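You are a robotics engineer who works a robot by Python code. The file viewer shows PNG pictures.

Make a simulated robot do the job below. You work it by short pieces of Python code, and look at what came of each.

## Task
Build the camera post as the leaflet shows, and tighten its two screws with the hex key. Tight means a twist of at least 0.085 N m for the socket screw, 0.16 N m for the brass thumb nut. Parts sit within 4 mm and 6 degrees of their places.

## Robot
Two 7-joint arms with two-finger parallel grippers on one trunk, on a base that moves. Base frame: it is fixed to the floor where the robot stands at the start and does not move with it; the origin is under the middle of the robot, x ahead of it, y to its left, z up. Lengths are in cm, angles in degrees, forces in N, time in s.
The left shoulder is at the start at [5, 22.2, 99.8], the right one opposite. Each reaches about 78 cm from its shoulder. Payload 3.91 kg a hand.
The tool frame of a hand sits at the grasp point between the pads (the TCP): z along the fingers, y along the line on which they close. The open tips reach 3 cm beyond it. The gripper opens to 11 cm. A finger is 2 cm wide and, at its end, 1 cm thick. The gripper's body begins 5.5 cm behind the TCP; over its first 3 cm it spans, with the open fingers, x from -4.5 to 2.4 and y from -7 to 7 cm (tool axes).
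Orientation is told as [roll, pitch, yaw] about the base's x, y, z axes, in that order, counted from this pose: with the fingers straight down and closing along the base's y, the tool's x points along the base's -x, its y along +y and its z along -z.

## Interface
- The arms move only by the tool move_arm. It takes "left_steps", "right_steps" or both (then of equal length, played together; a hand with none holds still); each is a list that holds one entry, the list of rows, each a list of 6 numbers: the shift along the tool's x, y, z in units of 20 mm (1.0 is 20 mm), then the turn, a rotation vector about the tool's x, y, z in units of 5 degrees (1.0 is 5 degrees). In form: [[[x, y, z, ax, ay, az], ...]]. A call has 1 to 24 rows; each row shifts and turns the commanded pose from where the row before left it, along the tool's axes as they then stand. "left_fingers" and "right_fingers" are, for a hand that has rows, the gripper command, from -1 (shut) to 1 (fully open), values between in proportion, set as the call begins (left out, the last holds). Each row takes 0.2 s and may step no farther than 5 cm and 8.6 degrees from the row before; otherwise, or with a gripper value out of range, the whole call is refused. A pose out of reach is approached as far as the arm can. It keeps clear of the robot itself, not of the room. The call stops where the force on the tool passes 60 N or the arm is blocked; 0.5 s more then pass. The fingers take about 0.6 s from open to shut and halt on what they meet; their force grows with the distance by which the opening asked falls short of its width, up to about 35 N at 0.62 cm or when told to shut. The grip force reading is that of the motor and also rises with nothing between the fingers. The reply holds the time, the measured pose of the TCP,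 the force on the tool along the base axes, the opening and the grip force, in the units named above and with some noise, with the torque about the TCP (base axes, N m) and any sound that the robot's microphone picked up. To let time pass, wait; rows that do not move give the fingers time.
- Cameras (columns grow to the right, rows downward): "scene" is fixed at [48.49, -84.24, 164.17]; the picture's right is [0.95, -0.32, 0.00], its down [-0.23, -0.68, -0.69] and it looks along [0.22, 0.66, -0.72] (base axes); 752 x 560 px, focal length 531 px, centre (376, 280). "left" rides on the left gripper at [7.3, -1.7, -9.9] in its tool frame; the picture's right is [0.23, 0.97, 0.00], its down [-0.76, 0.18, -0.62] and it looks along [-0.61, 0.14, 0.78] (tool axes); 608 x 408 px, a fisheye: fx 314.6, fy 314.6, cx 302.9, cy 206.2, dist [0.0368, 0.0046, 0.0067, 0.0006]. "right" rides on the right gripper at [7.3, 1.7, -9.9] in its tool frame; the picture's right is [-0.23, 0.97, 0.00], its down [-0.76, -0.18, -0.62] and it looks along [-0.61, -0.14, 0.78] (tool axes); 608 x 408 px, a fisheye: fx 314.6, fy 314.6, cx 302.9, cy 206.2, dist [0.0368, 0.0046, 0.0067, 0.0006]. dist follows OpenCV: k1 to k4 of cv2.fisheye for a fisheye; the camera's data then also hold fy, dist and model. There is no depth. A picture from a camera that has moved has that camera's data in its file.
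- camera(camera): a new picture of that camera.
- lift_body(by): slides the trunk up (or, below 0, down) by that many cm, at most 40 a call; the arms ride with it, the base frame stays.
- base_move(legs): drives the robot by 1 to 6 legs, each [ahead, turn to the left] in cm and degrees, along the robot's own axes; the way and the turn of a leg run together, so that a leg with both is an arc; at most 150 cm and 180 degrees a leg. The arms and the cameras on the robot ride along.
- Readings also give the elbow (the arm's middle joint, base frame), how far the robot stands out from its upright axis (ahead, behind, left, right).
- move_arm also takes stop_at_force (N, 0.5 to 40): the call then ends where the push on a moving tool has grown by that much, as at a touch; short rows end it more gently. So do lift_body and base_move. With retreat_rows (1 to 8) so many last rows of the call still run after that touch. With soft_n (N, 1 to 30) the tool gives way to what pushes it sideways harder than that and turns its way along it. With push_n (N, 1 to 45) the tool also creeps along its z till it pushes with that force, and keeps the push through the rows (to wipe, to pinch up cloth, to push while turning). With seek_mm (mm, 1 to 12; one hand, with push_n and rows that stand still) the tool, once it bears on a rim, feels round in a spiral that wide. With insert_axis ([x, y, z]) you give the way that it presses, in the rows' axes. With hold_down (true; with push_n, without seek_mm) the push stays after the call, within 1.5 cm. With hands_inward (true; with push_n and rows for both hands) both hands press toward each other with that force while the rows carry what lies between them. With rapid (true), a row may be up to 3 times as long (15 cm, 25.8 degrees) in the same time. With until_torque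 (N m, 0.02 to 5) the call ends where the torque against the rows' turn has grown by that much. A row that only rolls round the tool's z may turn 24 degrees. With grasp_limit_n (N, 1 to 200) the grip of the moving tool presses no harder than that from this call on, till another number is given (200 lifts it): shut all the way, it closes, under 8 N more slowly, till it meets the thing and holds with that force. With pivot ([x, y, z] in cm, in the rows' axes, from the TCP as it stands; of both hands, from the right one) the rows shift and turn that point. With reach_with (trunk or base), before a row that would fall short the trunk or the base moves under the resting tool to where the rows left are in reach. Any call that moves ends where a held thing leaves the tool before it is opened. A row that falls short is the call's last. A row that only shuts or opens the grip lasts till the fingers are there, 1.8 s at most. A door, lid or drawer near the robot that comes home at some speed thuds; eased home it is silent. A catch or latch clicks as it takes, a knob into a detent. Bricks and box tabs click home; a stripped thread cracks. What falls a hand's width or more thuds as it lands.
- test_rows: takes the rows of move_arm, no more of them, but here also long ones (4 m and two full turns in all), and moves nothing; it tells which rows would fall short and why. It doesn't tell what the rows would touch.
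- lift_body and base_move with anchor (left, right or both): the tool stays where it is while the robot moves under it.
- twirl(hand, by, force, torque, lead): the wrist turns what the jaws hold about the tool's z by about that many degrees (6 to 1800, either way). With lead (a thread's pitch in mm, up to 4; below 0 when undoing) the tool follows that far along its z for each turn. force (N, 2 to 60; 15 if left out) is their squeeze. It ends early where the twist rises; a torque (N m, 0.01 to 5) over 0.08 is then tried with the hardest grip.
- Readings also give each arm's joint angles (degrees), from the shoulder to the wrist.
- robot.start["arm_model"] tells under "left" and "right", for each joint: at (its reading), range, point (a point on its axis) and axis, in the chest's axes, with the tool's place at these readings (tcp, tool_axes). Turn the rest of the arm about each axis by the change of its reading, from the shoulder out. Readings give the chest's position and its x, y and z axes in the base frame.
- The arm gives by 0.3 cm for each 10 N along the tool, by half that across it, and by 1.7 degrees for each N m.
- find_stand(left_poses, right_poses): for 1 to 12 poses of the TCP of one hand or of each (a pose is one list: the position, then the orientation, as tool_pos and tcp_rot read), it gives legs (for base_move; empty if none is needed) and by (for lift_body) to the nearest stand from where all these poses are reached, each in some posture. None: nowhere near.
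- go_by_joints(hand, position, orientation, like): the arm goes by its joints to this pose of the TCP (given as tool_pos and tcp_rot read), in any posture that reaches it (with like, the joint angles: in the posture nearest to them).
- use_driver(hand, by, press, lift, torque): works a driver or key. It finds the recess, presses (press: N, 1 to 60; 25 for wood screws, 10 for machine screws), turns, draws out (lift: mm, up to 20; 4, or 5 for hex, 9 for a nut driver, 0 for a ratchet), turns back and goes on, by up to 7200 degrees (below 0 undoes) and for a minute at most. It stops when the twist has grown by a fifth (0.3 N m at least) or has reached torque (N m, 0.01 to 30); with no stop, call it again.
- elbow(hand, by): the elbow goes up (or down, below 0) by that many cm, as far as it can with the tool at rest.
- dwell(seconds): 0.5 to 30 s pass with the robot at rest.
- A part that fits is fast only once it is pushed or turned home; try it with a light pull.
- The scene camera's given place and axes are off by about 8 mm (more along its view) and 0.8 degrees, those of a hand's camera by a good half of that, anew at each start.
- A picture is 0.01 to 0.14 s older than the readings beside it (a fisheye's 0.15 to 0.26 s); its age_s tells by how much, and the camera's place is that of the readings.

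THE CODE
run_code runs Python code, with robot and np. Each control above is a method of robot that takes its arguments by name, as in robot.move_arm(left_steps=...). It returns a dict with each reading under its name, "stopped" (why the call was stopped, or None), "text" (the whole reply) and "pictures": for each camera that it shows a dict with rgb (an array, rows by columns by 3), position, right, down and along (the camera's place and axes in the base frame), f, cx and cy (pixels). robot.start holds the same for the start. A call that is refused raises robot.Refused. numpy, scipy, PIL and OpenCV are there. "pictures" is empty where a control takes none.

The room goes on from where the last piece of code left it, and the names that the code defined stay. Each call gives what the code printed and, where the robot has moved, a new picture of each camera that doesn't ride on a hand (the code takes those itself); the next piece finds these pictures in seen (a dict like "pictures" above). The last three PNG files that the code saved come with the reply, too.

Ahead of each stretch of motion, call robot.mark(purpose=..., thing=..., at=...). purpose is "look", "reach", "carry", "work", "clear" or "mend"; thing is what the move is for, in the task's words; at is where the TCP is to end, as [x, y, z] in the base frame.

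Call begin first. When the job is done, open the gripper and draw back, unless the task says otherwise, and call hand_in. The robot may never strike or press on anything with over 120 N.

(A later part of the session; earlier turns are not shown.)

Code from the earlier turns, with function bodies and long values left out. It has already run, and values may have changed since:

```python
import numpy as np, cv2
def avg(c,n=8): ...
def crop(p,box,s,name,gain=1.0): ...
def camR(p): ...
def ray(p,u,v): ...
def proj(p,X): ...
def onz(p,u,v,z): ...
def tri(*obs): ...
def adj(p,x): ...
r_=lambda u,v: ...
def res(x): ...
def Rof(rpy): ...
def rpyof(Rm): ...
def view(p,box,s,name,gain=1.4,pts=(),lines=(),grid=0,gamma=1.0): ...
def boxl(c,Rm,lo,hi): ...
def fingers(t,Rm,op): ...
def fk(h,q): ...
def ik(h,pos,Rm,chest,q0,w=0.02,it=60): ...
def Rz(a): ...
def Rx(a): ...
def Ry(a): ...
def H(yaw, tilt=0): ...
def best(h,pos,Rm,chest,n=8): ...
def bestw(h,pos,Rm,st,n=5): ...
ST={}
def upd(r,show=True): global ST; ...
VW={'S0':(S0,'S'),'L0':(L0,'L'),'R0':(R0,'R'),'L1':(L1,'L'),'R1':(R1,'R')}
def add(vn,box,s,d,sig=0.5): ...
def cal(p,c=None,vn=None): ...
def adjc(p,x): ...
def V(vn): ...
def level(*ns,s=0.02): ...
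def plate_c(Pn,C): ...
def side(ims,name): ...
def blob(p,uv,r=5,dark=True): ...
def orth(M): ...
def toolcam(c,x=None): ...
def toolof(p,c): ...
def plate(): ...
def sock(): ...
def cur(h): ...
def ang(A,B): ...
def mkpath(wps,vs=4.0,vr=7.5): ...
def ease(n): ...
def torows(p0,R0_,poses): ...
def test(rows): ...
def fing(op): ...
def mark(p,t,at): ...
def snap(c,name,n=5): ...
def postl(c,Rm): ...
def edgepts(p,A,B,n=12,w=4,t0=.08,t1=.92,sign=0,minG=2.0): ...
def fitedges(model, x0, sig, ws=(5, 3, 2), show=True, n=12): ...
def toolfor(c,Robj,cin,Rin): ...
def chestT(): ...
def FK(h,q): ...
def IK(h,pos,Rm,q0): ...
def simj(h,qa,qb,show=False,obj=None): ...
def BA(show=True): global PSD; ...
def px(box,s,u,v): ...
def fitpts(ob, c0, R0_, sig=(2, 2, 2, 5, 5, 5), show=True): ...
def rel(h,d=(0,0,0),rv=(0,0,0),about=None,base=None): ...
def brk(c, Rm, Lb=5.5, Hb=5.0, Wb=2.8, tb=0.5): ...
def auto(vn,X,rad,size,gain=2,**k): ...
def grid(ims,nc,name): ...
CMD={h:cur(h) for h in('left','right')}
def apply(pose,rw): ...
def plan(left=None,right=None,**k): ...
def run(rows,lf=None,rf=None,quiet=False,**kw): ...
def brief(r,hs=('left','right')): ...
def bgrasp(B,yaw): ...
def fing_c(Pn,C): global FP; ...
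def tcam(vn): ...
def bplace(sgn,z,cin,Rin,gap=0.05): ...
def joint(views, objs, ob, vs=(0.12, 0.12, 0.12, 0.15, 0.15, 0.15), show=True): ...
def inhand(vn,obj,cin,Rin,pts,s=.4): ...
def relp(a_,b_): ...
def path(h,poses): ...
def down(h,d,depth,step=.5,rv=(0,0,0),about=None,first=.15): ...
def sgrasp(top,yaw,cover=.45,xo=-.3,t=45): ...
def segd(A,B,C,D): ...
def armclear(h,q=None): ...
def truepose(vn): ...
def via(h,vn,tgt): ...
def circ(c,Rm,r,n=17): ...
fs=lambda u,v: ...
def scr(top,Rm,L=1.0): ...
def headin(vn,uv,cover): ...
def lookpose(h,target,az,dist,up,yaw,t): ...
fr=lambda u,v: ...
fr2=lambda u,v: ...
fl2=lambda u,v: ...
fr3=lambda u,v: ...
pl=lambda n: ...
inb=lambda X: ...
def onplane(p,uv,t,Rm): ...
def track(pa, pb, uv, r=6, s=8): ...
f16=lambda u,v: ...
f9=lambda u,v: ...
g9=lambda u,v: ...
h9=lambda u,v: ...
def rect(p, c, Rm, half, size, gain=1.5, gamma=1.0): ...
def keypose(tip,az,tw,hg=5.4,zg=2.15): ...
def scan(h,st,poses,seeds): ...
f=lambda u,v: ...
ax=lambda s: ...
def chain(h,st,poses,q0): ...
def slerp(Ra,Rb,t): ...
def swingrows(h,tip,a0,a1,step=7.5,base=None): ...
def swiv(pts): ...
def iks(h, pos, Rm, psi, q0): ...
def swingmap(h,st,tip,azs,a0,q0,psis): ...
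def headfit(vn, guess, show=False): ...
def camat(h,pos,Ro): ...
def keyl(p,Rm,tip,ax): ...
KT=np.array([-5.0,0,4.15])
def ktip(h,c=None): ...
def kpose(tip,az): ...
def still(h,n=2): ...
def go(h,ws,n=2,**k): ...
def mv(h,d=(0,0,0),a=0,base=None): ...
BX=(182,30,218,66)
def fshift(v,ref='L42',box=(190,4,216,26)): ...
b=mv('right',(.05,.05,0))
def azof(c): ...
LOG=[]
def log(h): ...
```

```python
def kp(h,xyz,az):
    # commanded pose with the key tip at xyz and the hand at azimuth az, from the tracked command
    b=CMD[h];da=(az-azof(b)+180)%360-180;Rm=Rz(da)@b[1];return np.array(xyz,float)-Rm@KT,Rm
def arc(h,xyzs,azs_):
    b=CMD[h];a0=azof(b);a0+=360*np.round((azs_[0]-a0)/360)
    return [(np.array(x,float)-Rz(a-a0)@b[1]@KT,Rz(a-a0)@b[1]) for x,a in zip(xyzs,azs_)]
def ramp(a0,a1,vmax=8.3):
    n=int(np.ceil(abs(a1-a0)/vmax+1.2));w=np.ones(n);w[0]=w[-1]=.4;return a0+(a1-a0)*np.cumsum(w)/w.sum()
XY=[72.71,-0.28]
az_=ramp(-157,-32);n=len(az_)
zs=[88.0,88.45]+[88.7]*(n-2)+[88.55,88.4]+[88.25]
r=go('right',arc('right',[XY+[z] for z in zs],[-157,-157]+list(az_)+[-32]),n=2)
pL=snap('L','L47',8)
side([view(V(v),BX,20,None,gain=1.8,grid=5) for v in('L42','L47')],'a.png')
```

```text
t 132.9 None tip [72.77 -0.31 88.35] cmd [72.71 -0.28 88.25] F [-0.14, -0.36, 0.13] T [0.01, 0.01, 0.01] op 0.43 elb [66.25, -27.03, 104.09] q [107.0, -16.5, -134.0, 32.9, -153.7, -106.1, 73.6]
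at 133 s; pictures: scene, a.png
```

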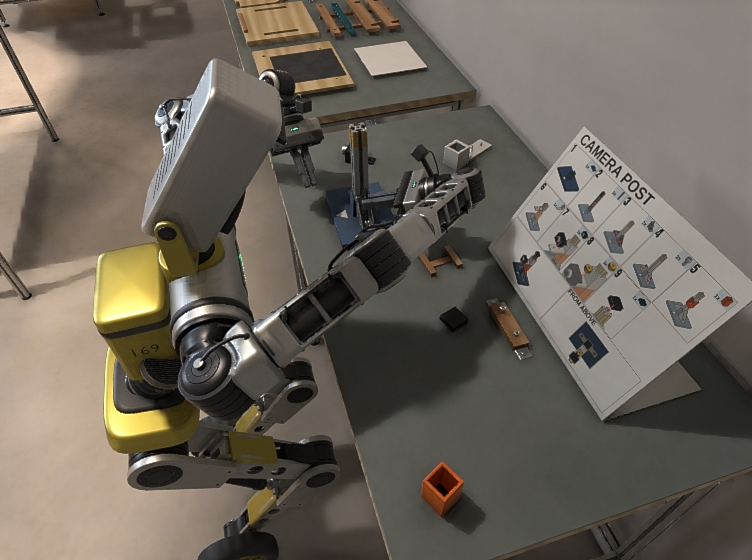

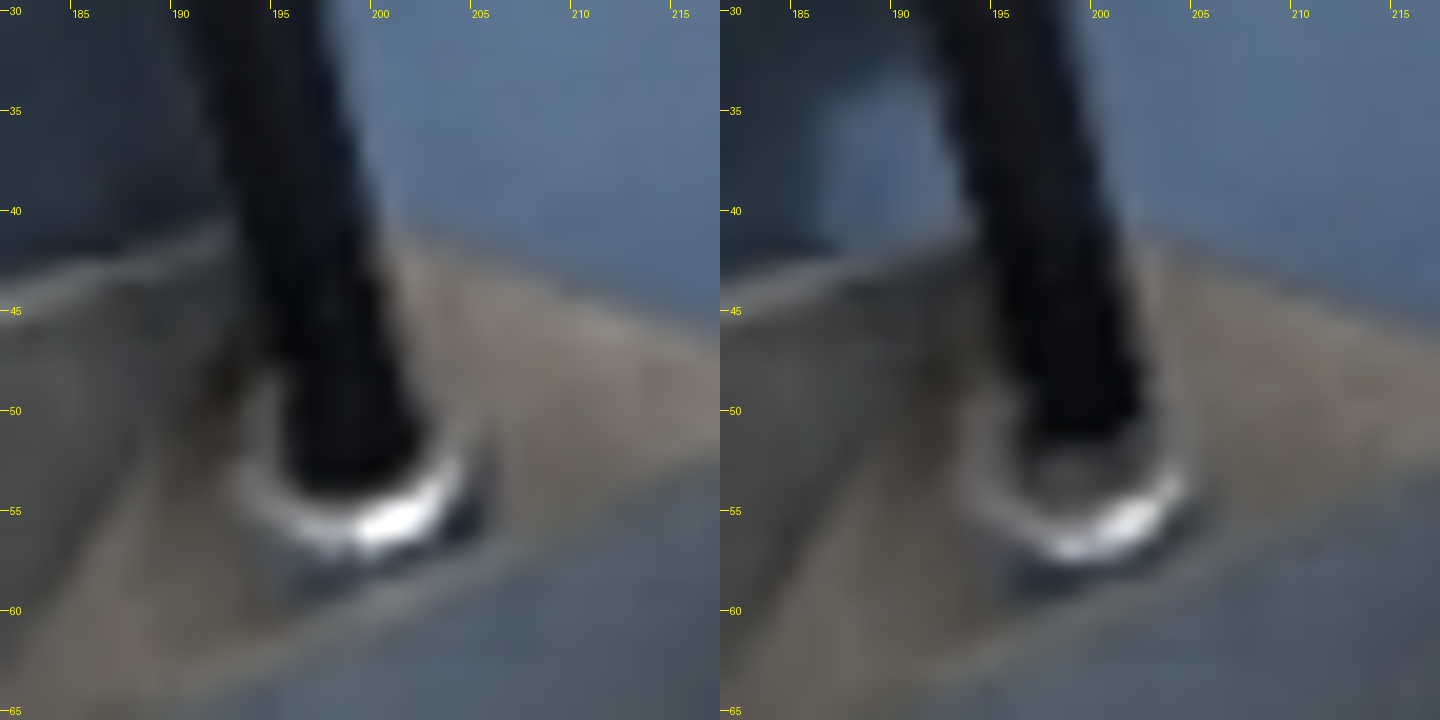

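```python
X0=[72.71,-0.16]
r=go('right',arc('right',[X0+[88.15],X0+[87.95],X0+[87.8],X0+[87.7]],[-32,-32,-33,-35]),n=3);log('right')
pL=snap('L','L48',8)
side([view(V(v),BX,20,None,gain=1.8,grid=5) for v in('L47','L48')],'a.png')
```

```text
t 134.4 None tip [72.8  -0.12 87.78] cmd [72.71 -0.16 87.7 ] F [1.18, -1.93, 2.28] T [-0.08, -0.04, 0.0] op 0.43 elb [66.39, -28.67, 105.09] q [109.1, -13.9, -134.1, 39.7, -153.2, -100.6, 72.6]
at 134 s; pictures: scene, a.png
```

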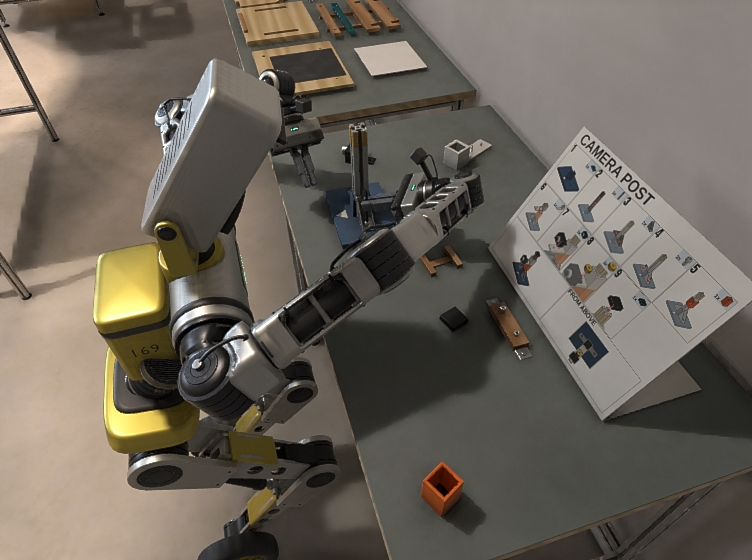

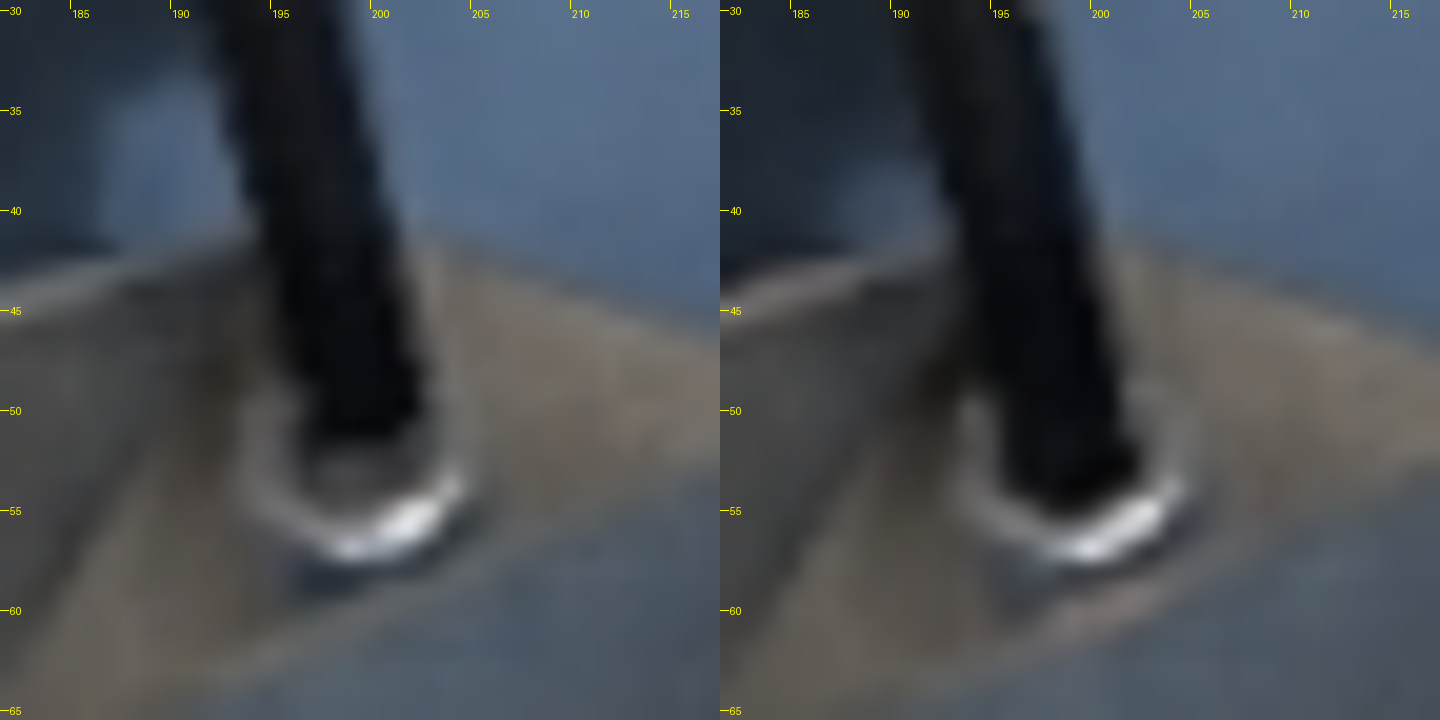

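```python
def stroke(h,a0,a1,xy0,xy1,z0,z1,vmax=7.5,**k):
    az_=ramp(a0,a1,vmax);t=(az_-a0)/(a1-a0)
    return go(h,arc(h,[list(np.array(xy0)+(np.array(xy1)-xy0)*u)+[z0+(z1-z0)*u] for u in t],az_),**k)
r=stroke('right',-35,-90,[72.75,-0.22],[72.73,-0.24],87.62,87.58,n=3,until_torque=.12);log('right')
pL=snap('L','L49',6)
if not r['stopped']:
    r=stroke('right',-90,-159,[72.73,-0.24],[72.75,-0.24],87.58,87.55,n=3,until_torque=.12);log('right')
    pL=snap('L','L50',6)
side([view(V(v),BX,13,None,gain=1.8,grid=5) for v in('L46','L49','L50') if v in VW],'a.png')
```

```text
t 136.9 None tip [72.64 -0.21 87.61] cmd [72.73 -0.24 87.58] F [1.78, 1.27, 3.41] T [0.15, -0.13, -0.03] op 0.43 elb [62.82, -44.04, 112.95] q [125.8, 17.1, -124.8, 107.6, -127.9, -19.5, 59.5]
t 139.8 None tip [72.58 -0.16 87.7 ] cmd [72.75 -0.24 87.55] F [-0.9, -0.21, 2.61] T [-0.01, -0.01, 0.01] op 0.43 elb [67.69, -32.72, 102.61] q [101.7, -4.5, -89.0, 119.2, -148.5, 98.3, 99.2]
at 140 s; pictures: scene, a.png
```

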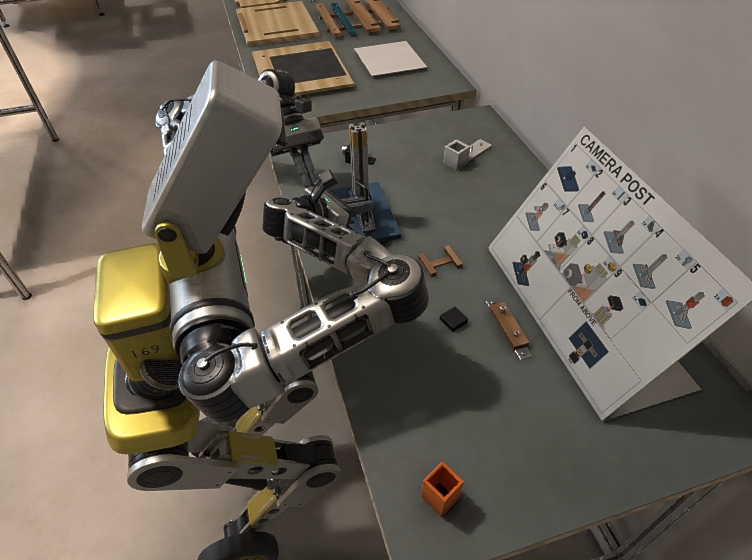

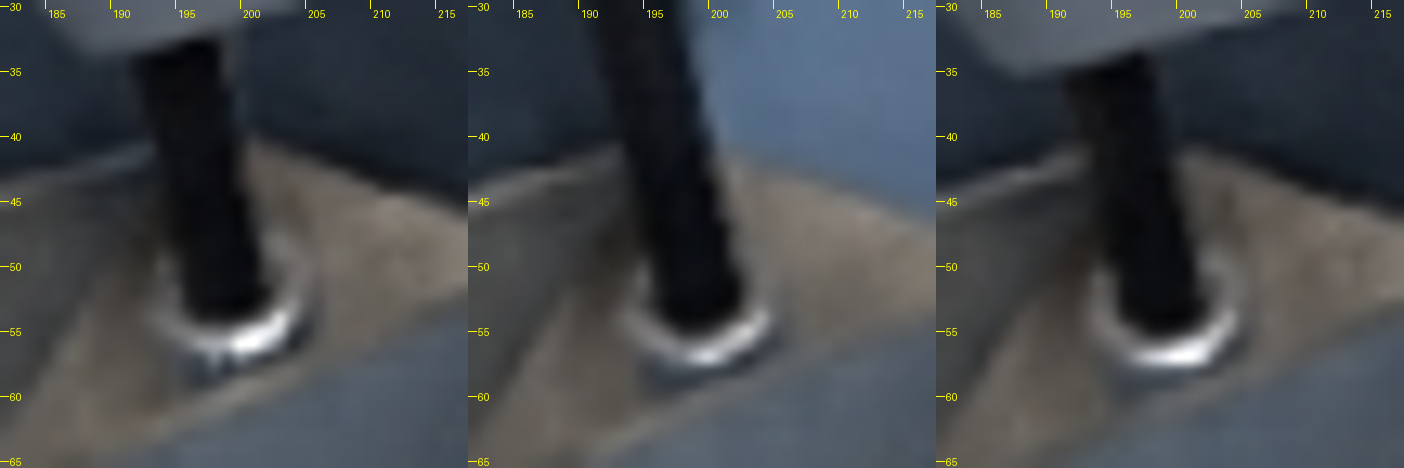

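```python
def glint(v,ref='L46',box=(190,50,208,62),bg=(175,40,232,85)):
    def gm(n):
        g=np.log(V(n)['f32'].astype(np.float32).mean(2)+8);g=cv2.GaussianBlur(g,(0,0),.8);return np.hypot(cv2.Sobel(g,cv2.CV_32F,1,0),cv2.Sobel(g,cv2.CV_32F,0,1))
    a_,b_=gm(ref),gm(v);m=np.zeros(a_.shape,np.uint8);m[118:156,200:240]=1;m[64:100,172:225]=1;m[48:66,210:230]=1
    W=np.eye(2,3,dtype=np.float32);W=cv2.findTransformECC(a_,b_,W,cv2.MOTION_TRANSLATION,(3,50,1e-5),m,1)[1]
    g=V(v)['f32'].astype(float).mean(2)[box[1]:box[3],197:201].mean(1);g=g-g.min();i=g.argmax();y=i+.5*(g[i-1]-g[i+1])/(g[i-1]-2*g[i]+g[i+1])
    return round(float(box[1]+y-W[1,2]),2),np.round(W[:,2],2)
for v in('L41','L42','L44','L45','L46','L47','L48','L49','L50'):print(v,glint(v))
CY=dict(h='right',a0=-34,a1=-159,xy0=[72.75,-0.21],xy1=[72.73,-0.25],z=87.55,n=2,img=50)
def cycle(c,cam='L',tq=.12):
    h=c['h'];a0,a1=c['a0'],c['a1'];z=c['z'];x0,x1=list(c['xy0']),list(c['xy1'])
    az_=ramp(a1,a0);n=len(az_);t=(az_-a1)/(a0-a1)
    xs=[x1+[z+.45],x1+[z+.9]]+[list(np.array(x1)+(np.array(x0)-x1)*u)+[z+zz] for u,zz in zip(t,[1.15]*(n-2)+[1.0,.85])]+[x0+[z+.65],x0+[z+.42],x0+[z+.24],x0+[z+.12]]
    r=go(h,arc(h,xs,[a1,a1]+list(az_)+[a0,a0,a0-1,a0-3]),n=2)
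    F=np.array(r[h+'_mean force'])
    if r['stopped'] or F[2]>5.5 or ktip(h)[2]-ktip(h,CMD[h])[2]>.25 or np.hypot(*F[:2])>4.5: print('not in');return False
    c['xy0']=list(np.array(x0)+.015*F[:2])
    r=stroke(h,a0-3,a1,c['xy0'],x1,z+.04,z-.03,n=2,until_torque=tq);c['n']+=1;c['img']+=1
    nm=cam+str(c['img']);snap(cam,nm,5)
    if r['stopped']: return False
    F=np.array(r[h+'_mean force']);c['z']=z-.03+np.clip((F[2]-4)*.015,-.06,.06);c['xy1']=list(np.array(x1)+.008*F[:2])
    print('stroke',c['n'],nm,'z',round(c['z'],3),glint(nm) if cam=='L' else '');return True
mark('work','right socket screw, hex key',cur('right')[0])
for i in range(2):
    if not cycle(CY):break
side([view(V('L%d'%k),BX,13,None,gain=1.8,grid=5) for k in range(CY['img']-2,CY['img']+1)],'a.png')
```

```text
L41 (55.88, array([ 0.18, -0.09], dtype=float32))
L42 (55.74, array([0.19, 0.24], dtype=float32))
L44 (55.96, array([ 0.27, -0.1 ], dtype=float32))
L45 (55.79, array([0.2 , 0.11], dtype=float32))
L46 (55.95, array([ 0., -0.], dtype=float32))
L47 (55.96, array([0.38, 0.55], dtype=float32))
L48 (56.05, array([0.3 , 0.76], dtype=float32))
L49 (56.17, array([0.31, 0.61], dtype=float32))
L50 (56.14, array([0.16, 0.8 ], dtype=float32))
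t 145.3 None tip [72.59 -0.3  88.1 ] cmd [72.75 -0.21 87.67] F [0.43, -0.87, 11.12] T [0.2, 0.18, 0.0] op 0.43 elb [66.52, -29.85, 105.93] q [110.8, -11.5, -132.6, 44.4, -153.1, -97.2, 72.8]
not in
at 145 s; pictures: scene, a.png
```

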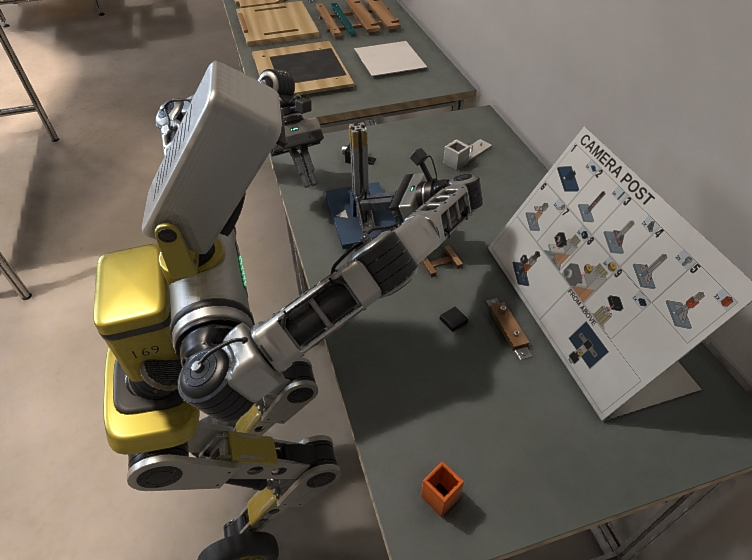

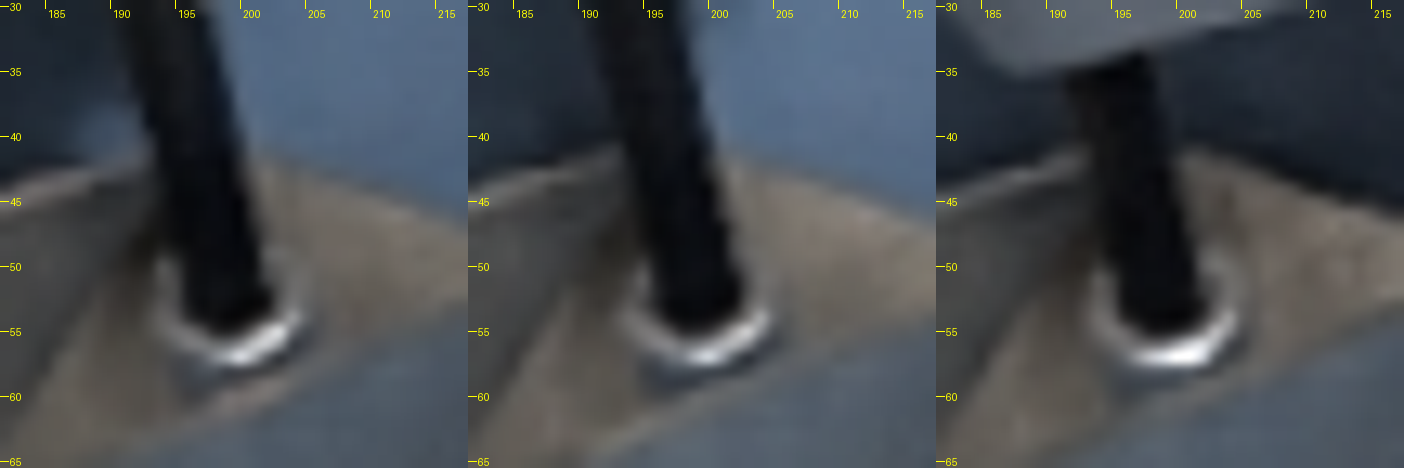

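```python
pL=snap('L','L51',8)
side([view(V(v),BX,20,None,gain=1.8,grid=5) for v in('L48','L51')],'a.png');print(glint('L51'))
```

```text
(56.27, array([-0.2 ,  0.61], dtype=float32))
at 145 s; pictures: a.png
```

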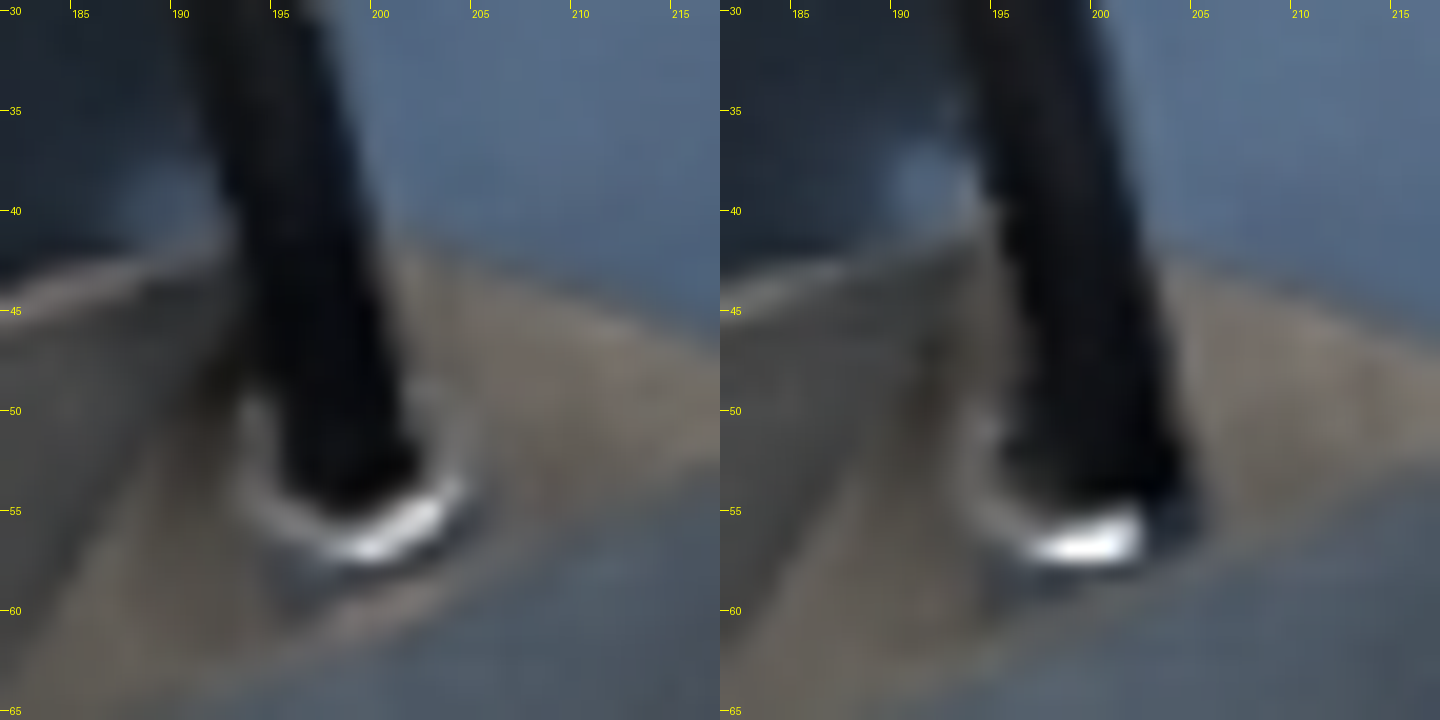

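```python
mark('mend','hex key into right socket screw',cur('right')[0])
r=go('right',arc('right',[[72.76,-.2,87.95],[72.81,-.16,88.0],[72.85,-.13,87.95],[72.86,-.12,87.85],[72.86,-.12,87.75]],[-37,-36,-35,-35,-35]),n=3)
pL=snap('L','L52',8)
side([view(V(v),BX,20,None,gain=1.8,grid=5) for v in('L48','L52')],'a.png');print(glint('L52'))
```

```text
t 147.0 None tip [72.86 -0.08 87.77] cmd [72.86 -0.12 87.75] F [-0.64, -2.48, 0.93] T [-0.15, 0.06, 0.06] op 0.43 elb [66.39, -28.44, 104.5] q [108.5, -14.0, -132.9, 38.4, -154.1, -101.4, 73.5]
(56.13, array([0.2 , 0.82], dtype=float32))
at 147 s; pictures: scene, a.png
```

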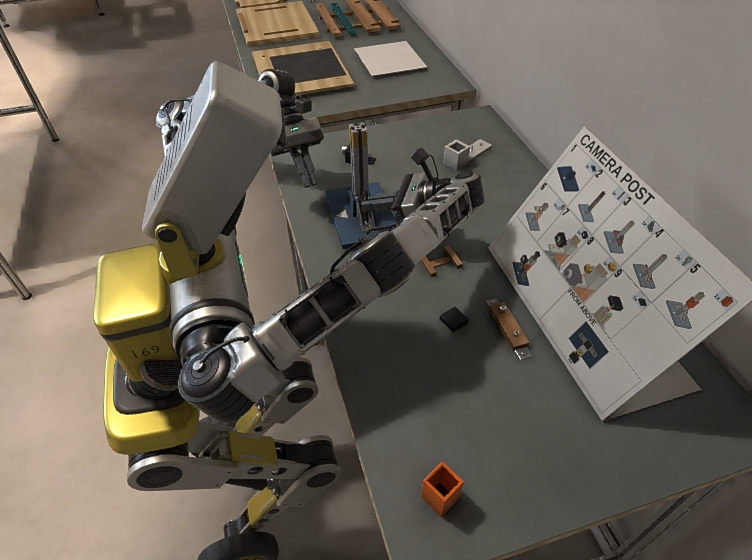

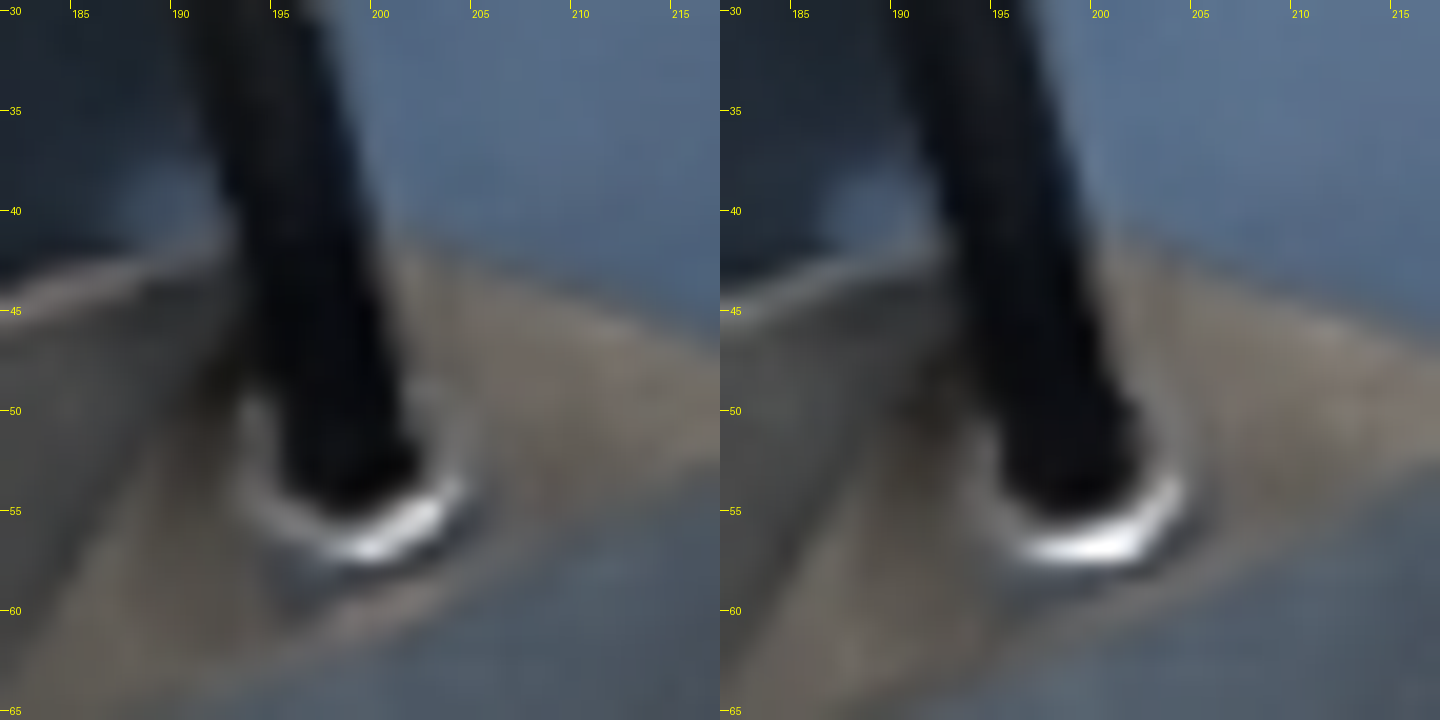

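```python
def cross(g,x0):
    lo,hi=g.min(),g[-2:].mean();i0=g.argmin();th=(lo+hi)/2
    for i in range(i0,len(g)-1):
        if g[i]<th<=g[i+1]:return x0+i+(th-g[i])/(g[i+1]-g[i])
def tippx(v):
    sh=glint(v)[1];g=V(v)['f32'].astype(float).mean(2)
    e=np.mean([cross(g[r_,195:207],195)-(r_-45)*.24 for r_ in range(43,47)])-sh[0]+.24*sh[1]
    u=int(round(e+sh[0]-1.8));col=g[44:54,u-1:u+2].mean(1);lo=col[:3].mean();th=lo+14;b=None
    for i in range(len(col)-1):
        if col[i]<th<=col[i+1]:b=44+i+(th-col[i])/(col[i+1]-col[i])-sh[1];break
    return e,b
for v in('L47','L48','L51','L52'):print(v,tippx(v))
mark('work','right socket screw, hex key',cur('right')[0])
r=stroke('right',-35,-159,[72.80,-0.20],[72.73,-0.25],87.62,87.50,n=2,until_torque=.12)
snap('L','L53');print(glint('L53'))
```

```text
L47 (np.float64(201.73899637945019), np.float64(51.36364976013592))
L48 (np.float64(200.7967476034925), None)
L51 (np.float64(203.7806792853), None)
L52 (np.float64(200.49559240080328), None)
t 151.1 None tip [72.65 -0.22 87.69] cmd [72.73 -0.25 87.5 ] F [0.88, 0.78, 3.88] T [0.08, -0.15, 0.02] op 0.42 elb [67.79, -32.79, 102.84] q [101.1, -4.3, -89.7, 119.6, -149.7, 98.2, 99.6]
(56.42, array([0.42, 0.95], dtype=float32))
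at 151 s; pictures: scene
```

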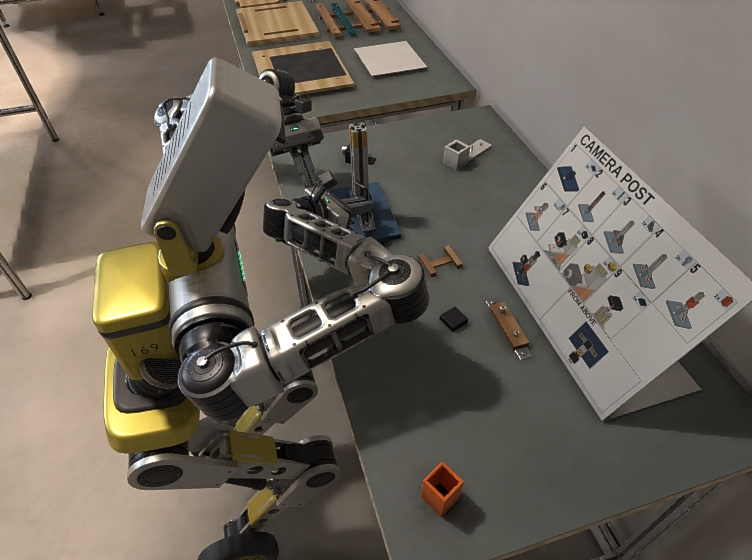

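```python
CY.update(xy0=[72.80,-0.20],xy1=[72.74,-0.24],z=87.50,n=3,img=53)
def errR(v,z):
    e,b=tippx(v);er=(e-200.8)/12.4;al=0 if b is None else -(b-(51.35+7.4*(88.25-z)))/10
    print('  edge %.2f bottom %s right %.3f far %.3f'%(e,b,er,al))
    return er*np.array([-.82,-.57])+np.clip(al,-.12,.12)*.7*np.array([.57,-.82])
def cycle(c,cam='L',tq=.12,err=errR,gl=glint):
    h=c['h'];a0,a1=c['a0'],c['a1'];z=c['z'];x0,x1=list(c['xy0']),list(c['xy1'])
    az_=ramp(a1,a0);n=len(az_);t=(az_-a1)/(a0-a1)
    xs=[x1+[z+.45],x1+[z+.9]]+[list(np.array(x1)+(np.array(x0)-x1)*u)+[z+zz] for u,zz in zip(t,[1.15]*(n-2)+[1.0,.85])]+[x0+[z+.7]]
    r=go(h,arc(h,xs,[a1,a1]+list(az_)+[a0]),n=1)
    if r['stopped']:return False
    c['img']+=1;nm=cam+str(c['img']);snap(cam,nm,5);d=err(nm,z+.7)
    if np.linalg.norm(d)>.3: print('far off',d);return False
    x2=list(np.array(x0)-d)
    r=go(h,arc(h,[x2+[z+.58],x2+[z+.42],x2+[z+.27],x2+[z+.17]],[a0,a0,a0-1,a0-3]),n=2)
    F=np.array(r[h+'_mean force'])
    if r['stopped'] or F[2]>5. or np.hypot(*F[:2])>4.5: print('not in');return False
    c['xy0']=list(np.array(x2)+.015*F[:2]+.4*d)
    r=stroke(h,a0-3,a1,c['xy0'],x1,z+.07,z-.035,n=2,until_torque=tq);c['n']+=1;c['img']+=1
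    nm=cam+str(c['img']);snap(cam,nm,5)
    if r['stopped']: return False
    F=np.array(r[h+'_mean force']);c['z']=z-.035+np.clip((F[2]-4)*.012,-.04,.06);c['xy1']=list(np.array(x1)+.008*F[:2])
    print('== stroke',c['n'],nm,'z',round(c['z'],3),np.round(c['xy0'],2),gl(nm));return True
for i in range(3):
    if not cycle(CY):break
side([view(V('L%d'%k),BX,13,None,gain=1.8,grid=5) for k in range(CY['img']-2,CY['img']+1)],'a.png')
```

```text
t 155.4 None tip [72.68 -0.24 88.25] cmd [72.8 -0.2 88.2] F None T [-0.03, 0.02, -0.01] op 0.42 elb [66.24, -28.22, 104.74] q [108.5, -14.6, -133.3, 37.2, -153.8, -102.8, 73.4]
  edge 202.06 bottom None right 0.102 far 0.000
t 156.7 None tip [72.76 -0.02 88.06] cmd [72.88 -0.14 87.67] F [0.23, 0.29, 6.19] T [0.17, 0.15, -0.01] op 0.42 elb [66.46, -29.16, 105.67] q [110.4, -12.1, -133.4, 43.3, -152.9, -97.5, 72.6]
not in
at 157 s; pictures: scene, a.png
```

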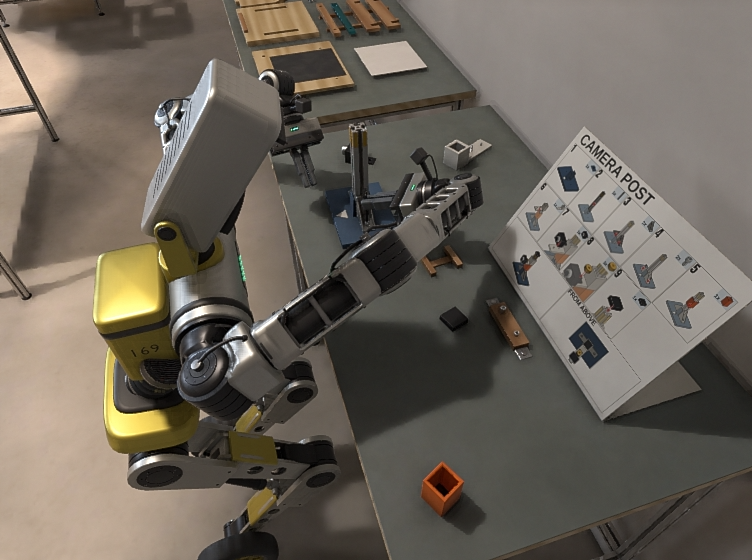

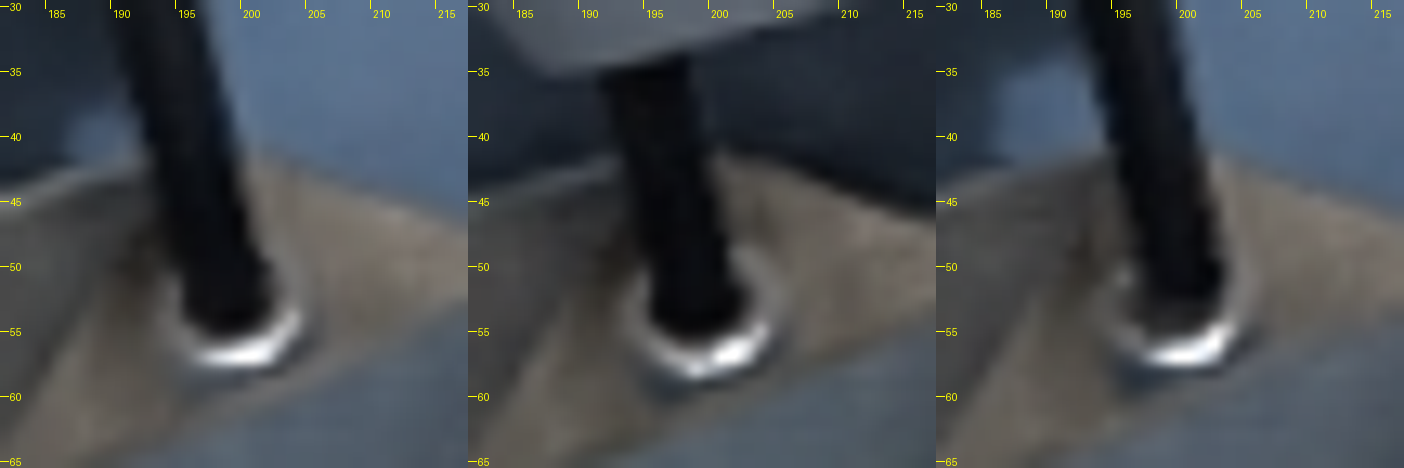

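```python
pL=snap('L','L55',8);CY['img']=55
side([view(V(v),BX,13,None,gain=1.8,grid=5) for v in('L48','L54','L55')],'a.png');print(glint('L55'),tippx('L55'))
pR=snap('R','R55')
side([view(V(v),(175,85,325,185),4.6,None,grid=10,gain=2.2) for v in('R40','R55')],'b.png')
```

```text
(56.37, array([0.  , 0.65], dtype=float32)) (np.float64(199.77286022696967), None)
at 157 s; pictures: a.png, b.png
```

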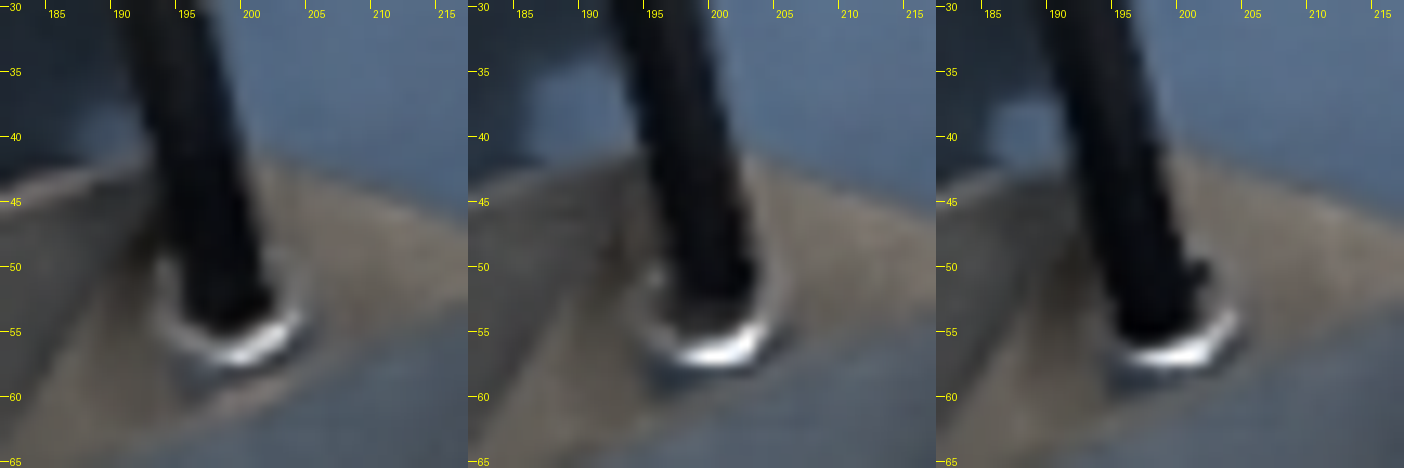

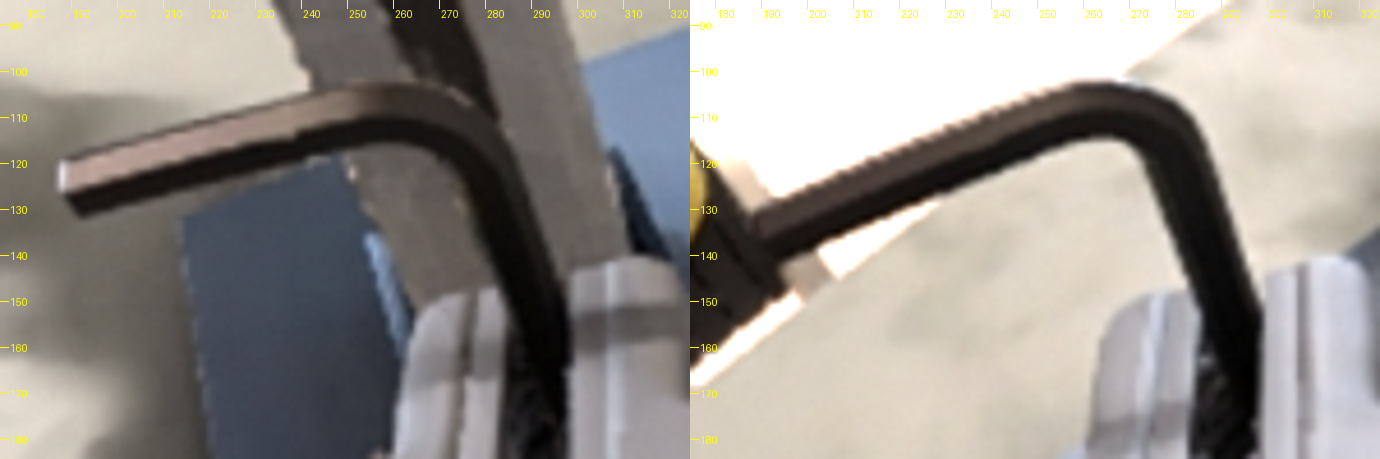

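```python
mark('mend','hex key into right socket screw',cur('right')[0])
r=go('right',arc('right',[[72.87,-.18,87.8],[72.85,-.23,87.8],[72.84,-.26,87.75],[72.84,-.26,87.68]],[-36,-35,-35,-35]),n=2)
pL=snap('L','L56',8);CY['img']=56
side([view(V(v),BX,20,None,gain=1.8,grid=5) for v in('L55','L56')],'a.png');print(glint('L56'),tippx('L56'))
```

```text
t 158.1 None tip [72.76 -0.14 87.77] cmd [72.84 -0.26 87.68] F [-1.3, 0.56, 2.77] T [0.01, 0.06, 0.0] op 0.42 elb [66.57, -28.46, 104.45] q [108.4, -14.0, -133.6, 38.6, -153.6, -101.3, 73.1]
(56.33, array([0.07, 0.62], dtype=float32)) (np.float64(200.7428417107872), None)
at 158 s; pictures: scene, a.png
```

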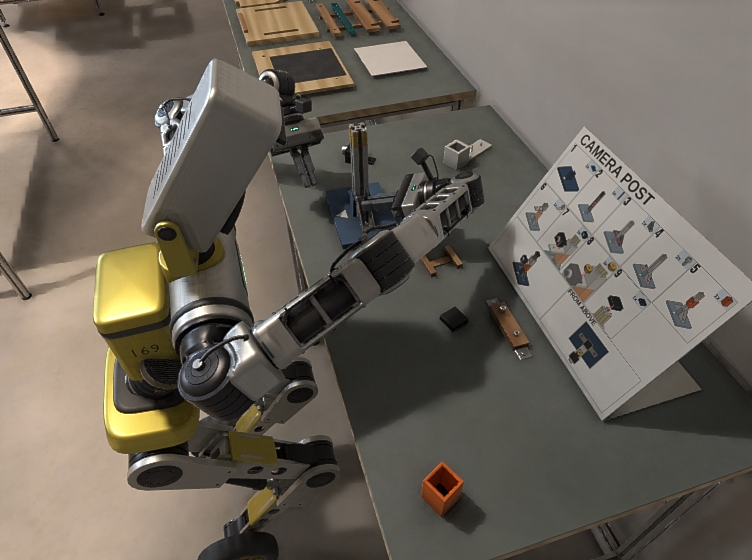

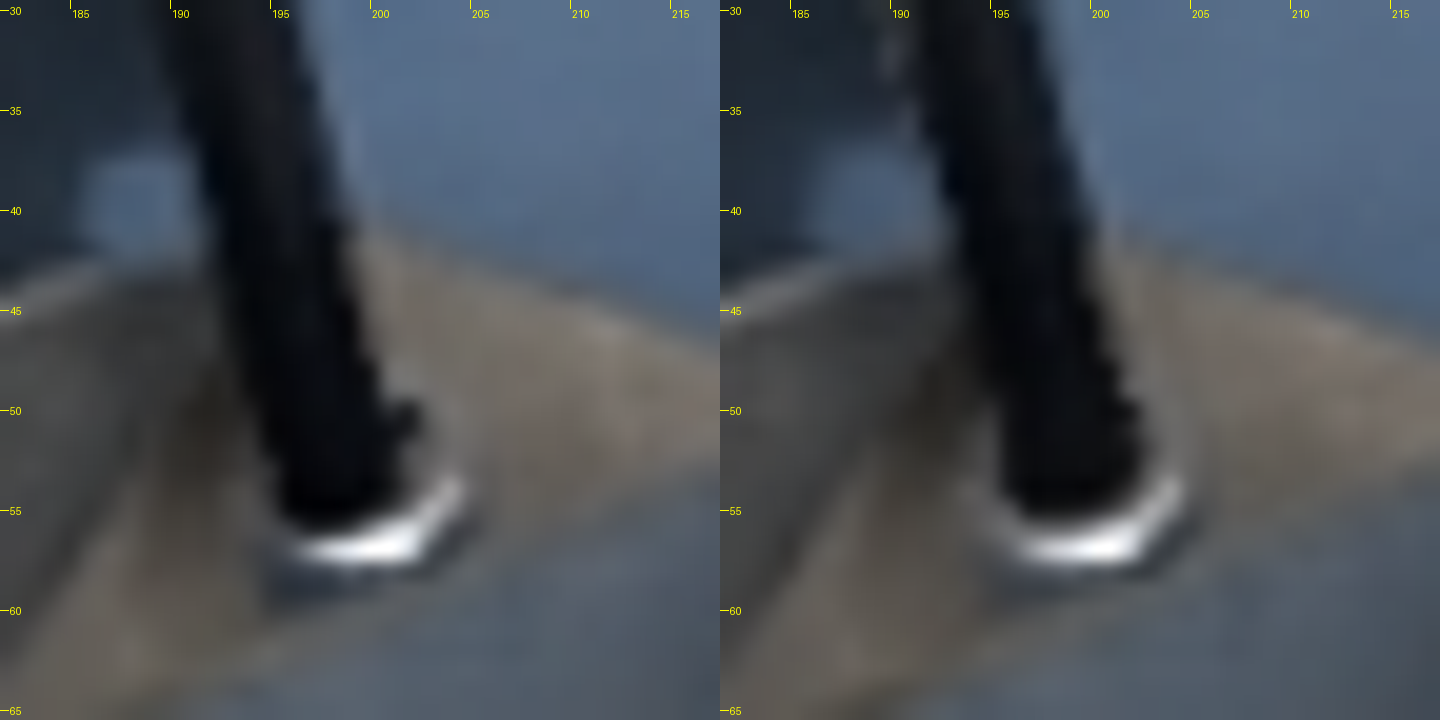

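```python
def drive(c,cam='L',tq=.12,gl=glint):
    h=c['h'];z=c['z'];x1=c['xy1'];a=azof(CMD[h]);a+=360*np.round((c['a0']-a)/360)
    r=stroke(h,a,c['a1'],c['xy0'],x1,z+.07,z-.035,n=2,until_torque=tq);c['n']+=1;c['img']+=1
    nm=cam+str(c['img']);snap(cam,nm,5)
    if r['stopped']: print('stopped at az',azof(cur(h)),nm,gl(nm));return False
    F=np.array(r[h+'_mean force']);c['z']=z-.035+np.clip((F[2]-4)*.012,-.04,.06);c['xy1']=list(np.array(x1)+.008*F[:2])
    print('== stroke',c['n'],nm,'z',round(c['z'],3),np.round(c['xy0'],2),gl(nm));return True
def enter(c,cam='L'):
    h=c['h'];a0,a1=c['a0'],c['a1'];z=c['z'];x0,x1=list(c['xy0']),list(c['xy1'])
    az_=ramp(a1,a0);n=len(az_);t=(az_-a1)/(a0-a1)
    xs=[x1+[z+.45],x1+[z+.9]]+[list(np.array(x1)+(np.array(x0)-x1)*u)+[z+zz] for u,zz in zip(t,[1.15]*(n-2)+[1.05,.9])]+[x0+[z+zz] for zz in(.78,.66,.54,.42,.32)]
    r=go(h,arc(h,xs,[a1,a1]+list(az_)+[a0]*3+[a0-.5,a0-1.5]),n=2)
    F=np.array(r[h+'_mean force']);c['img']+=1;nm=cam+str(c['img']);snap(cam,nm,5)
    if r['stopped'] or F[2]>1.9: print('not in',nm);return False
    c['xy0']=list(np.array(x0)+.012*F[:2]);return True
def show3(c,cam='L',box=None): side([view(V(cam+'%d'%k),box or BX,13,None,gain=1.8,grid=5) for k in range(c['img']-2,c['img']+1)],'a.png')
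CY.update(xy0=[72.80,-0.23],a0=-33.5)
mark('work','right socket screw, hex key',cur('right')[0])
ok=drive(CY)
for i in range(3):
    ok=ok and enter(CY) and drive(CY)
show3(CY)
```

```text
t 162.3 None tip [72.61 -0.23 87.61] cmd [72.74 -0.24 87.46] F [-0.12, 2.4, 3.58] T [0.17, -0.06, 0.04] op 0.41 elb [67.89, -32.82, 102.63] q [100.9, -4.1, -89.7, 119.9, -149.9, 98.1, 99.7]
== stroke 4 L57 z 87.46 [72.8  -0.23] (56.74, array([0.45, 1.15], dtype=float32))
t 168.0 None tip [72.78 -0.2  87.86] cmd [72.8  -0.23 87.78] F [1.65, 0.07, 2.1] T [0.04, -0.05, -0.06] op 0.41 elb [66.35, -28.43, 105.1] q [109.0, -14.0, -133.9, 39.1, -153.0, -101.2, 72.9]
not in L58
at 168 s; pictures: scene, a.png
```

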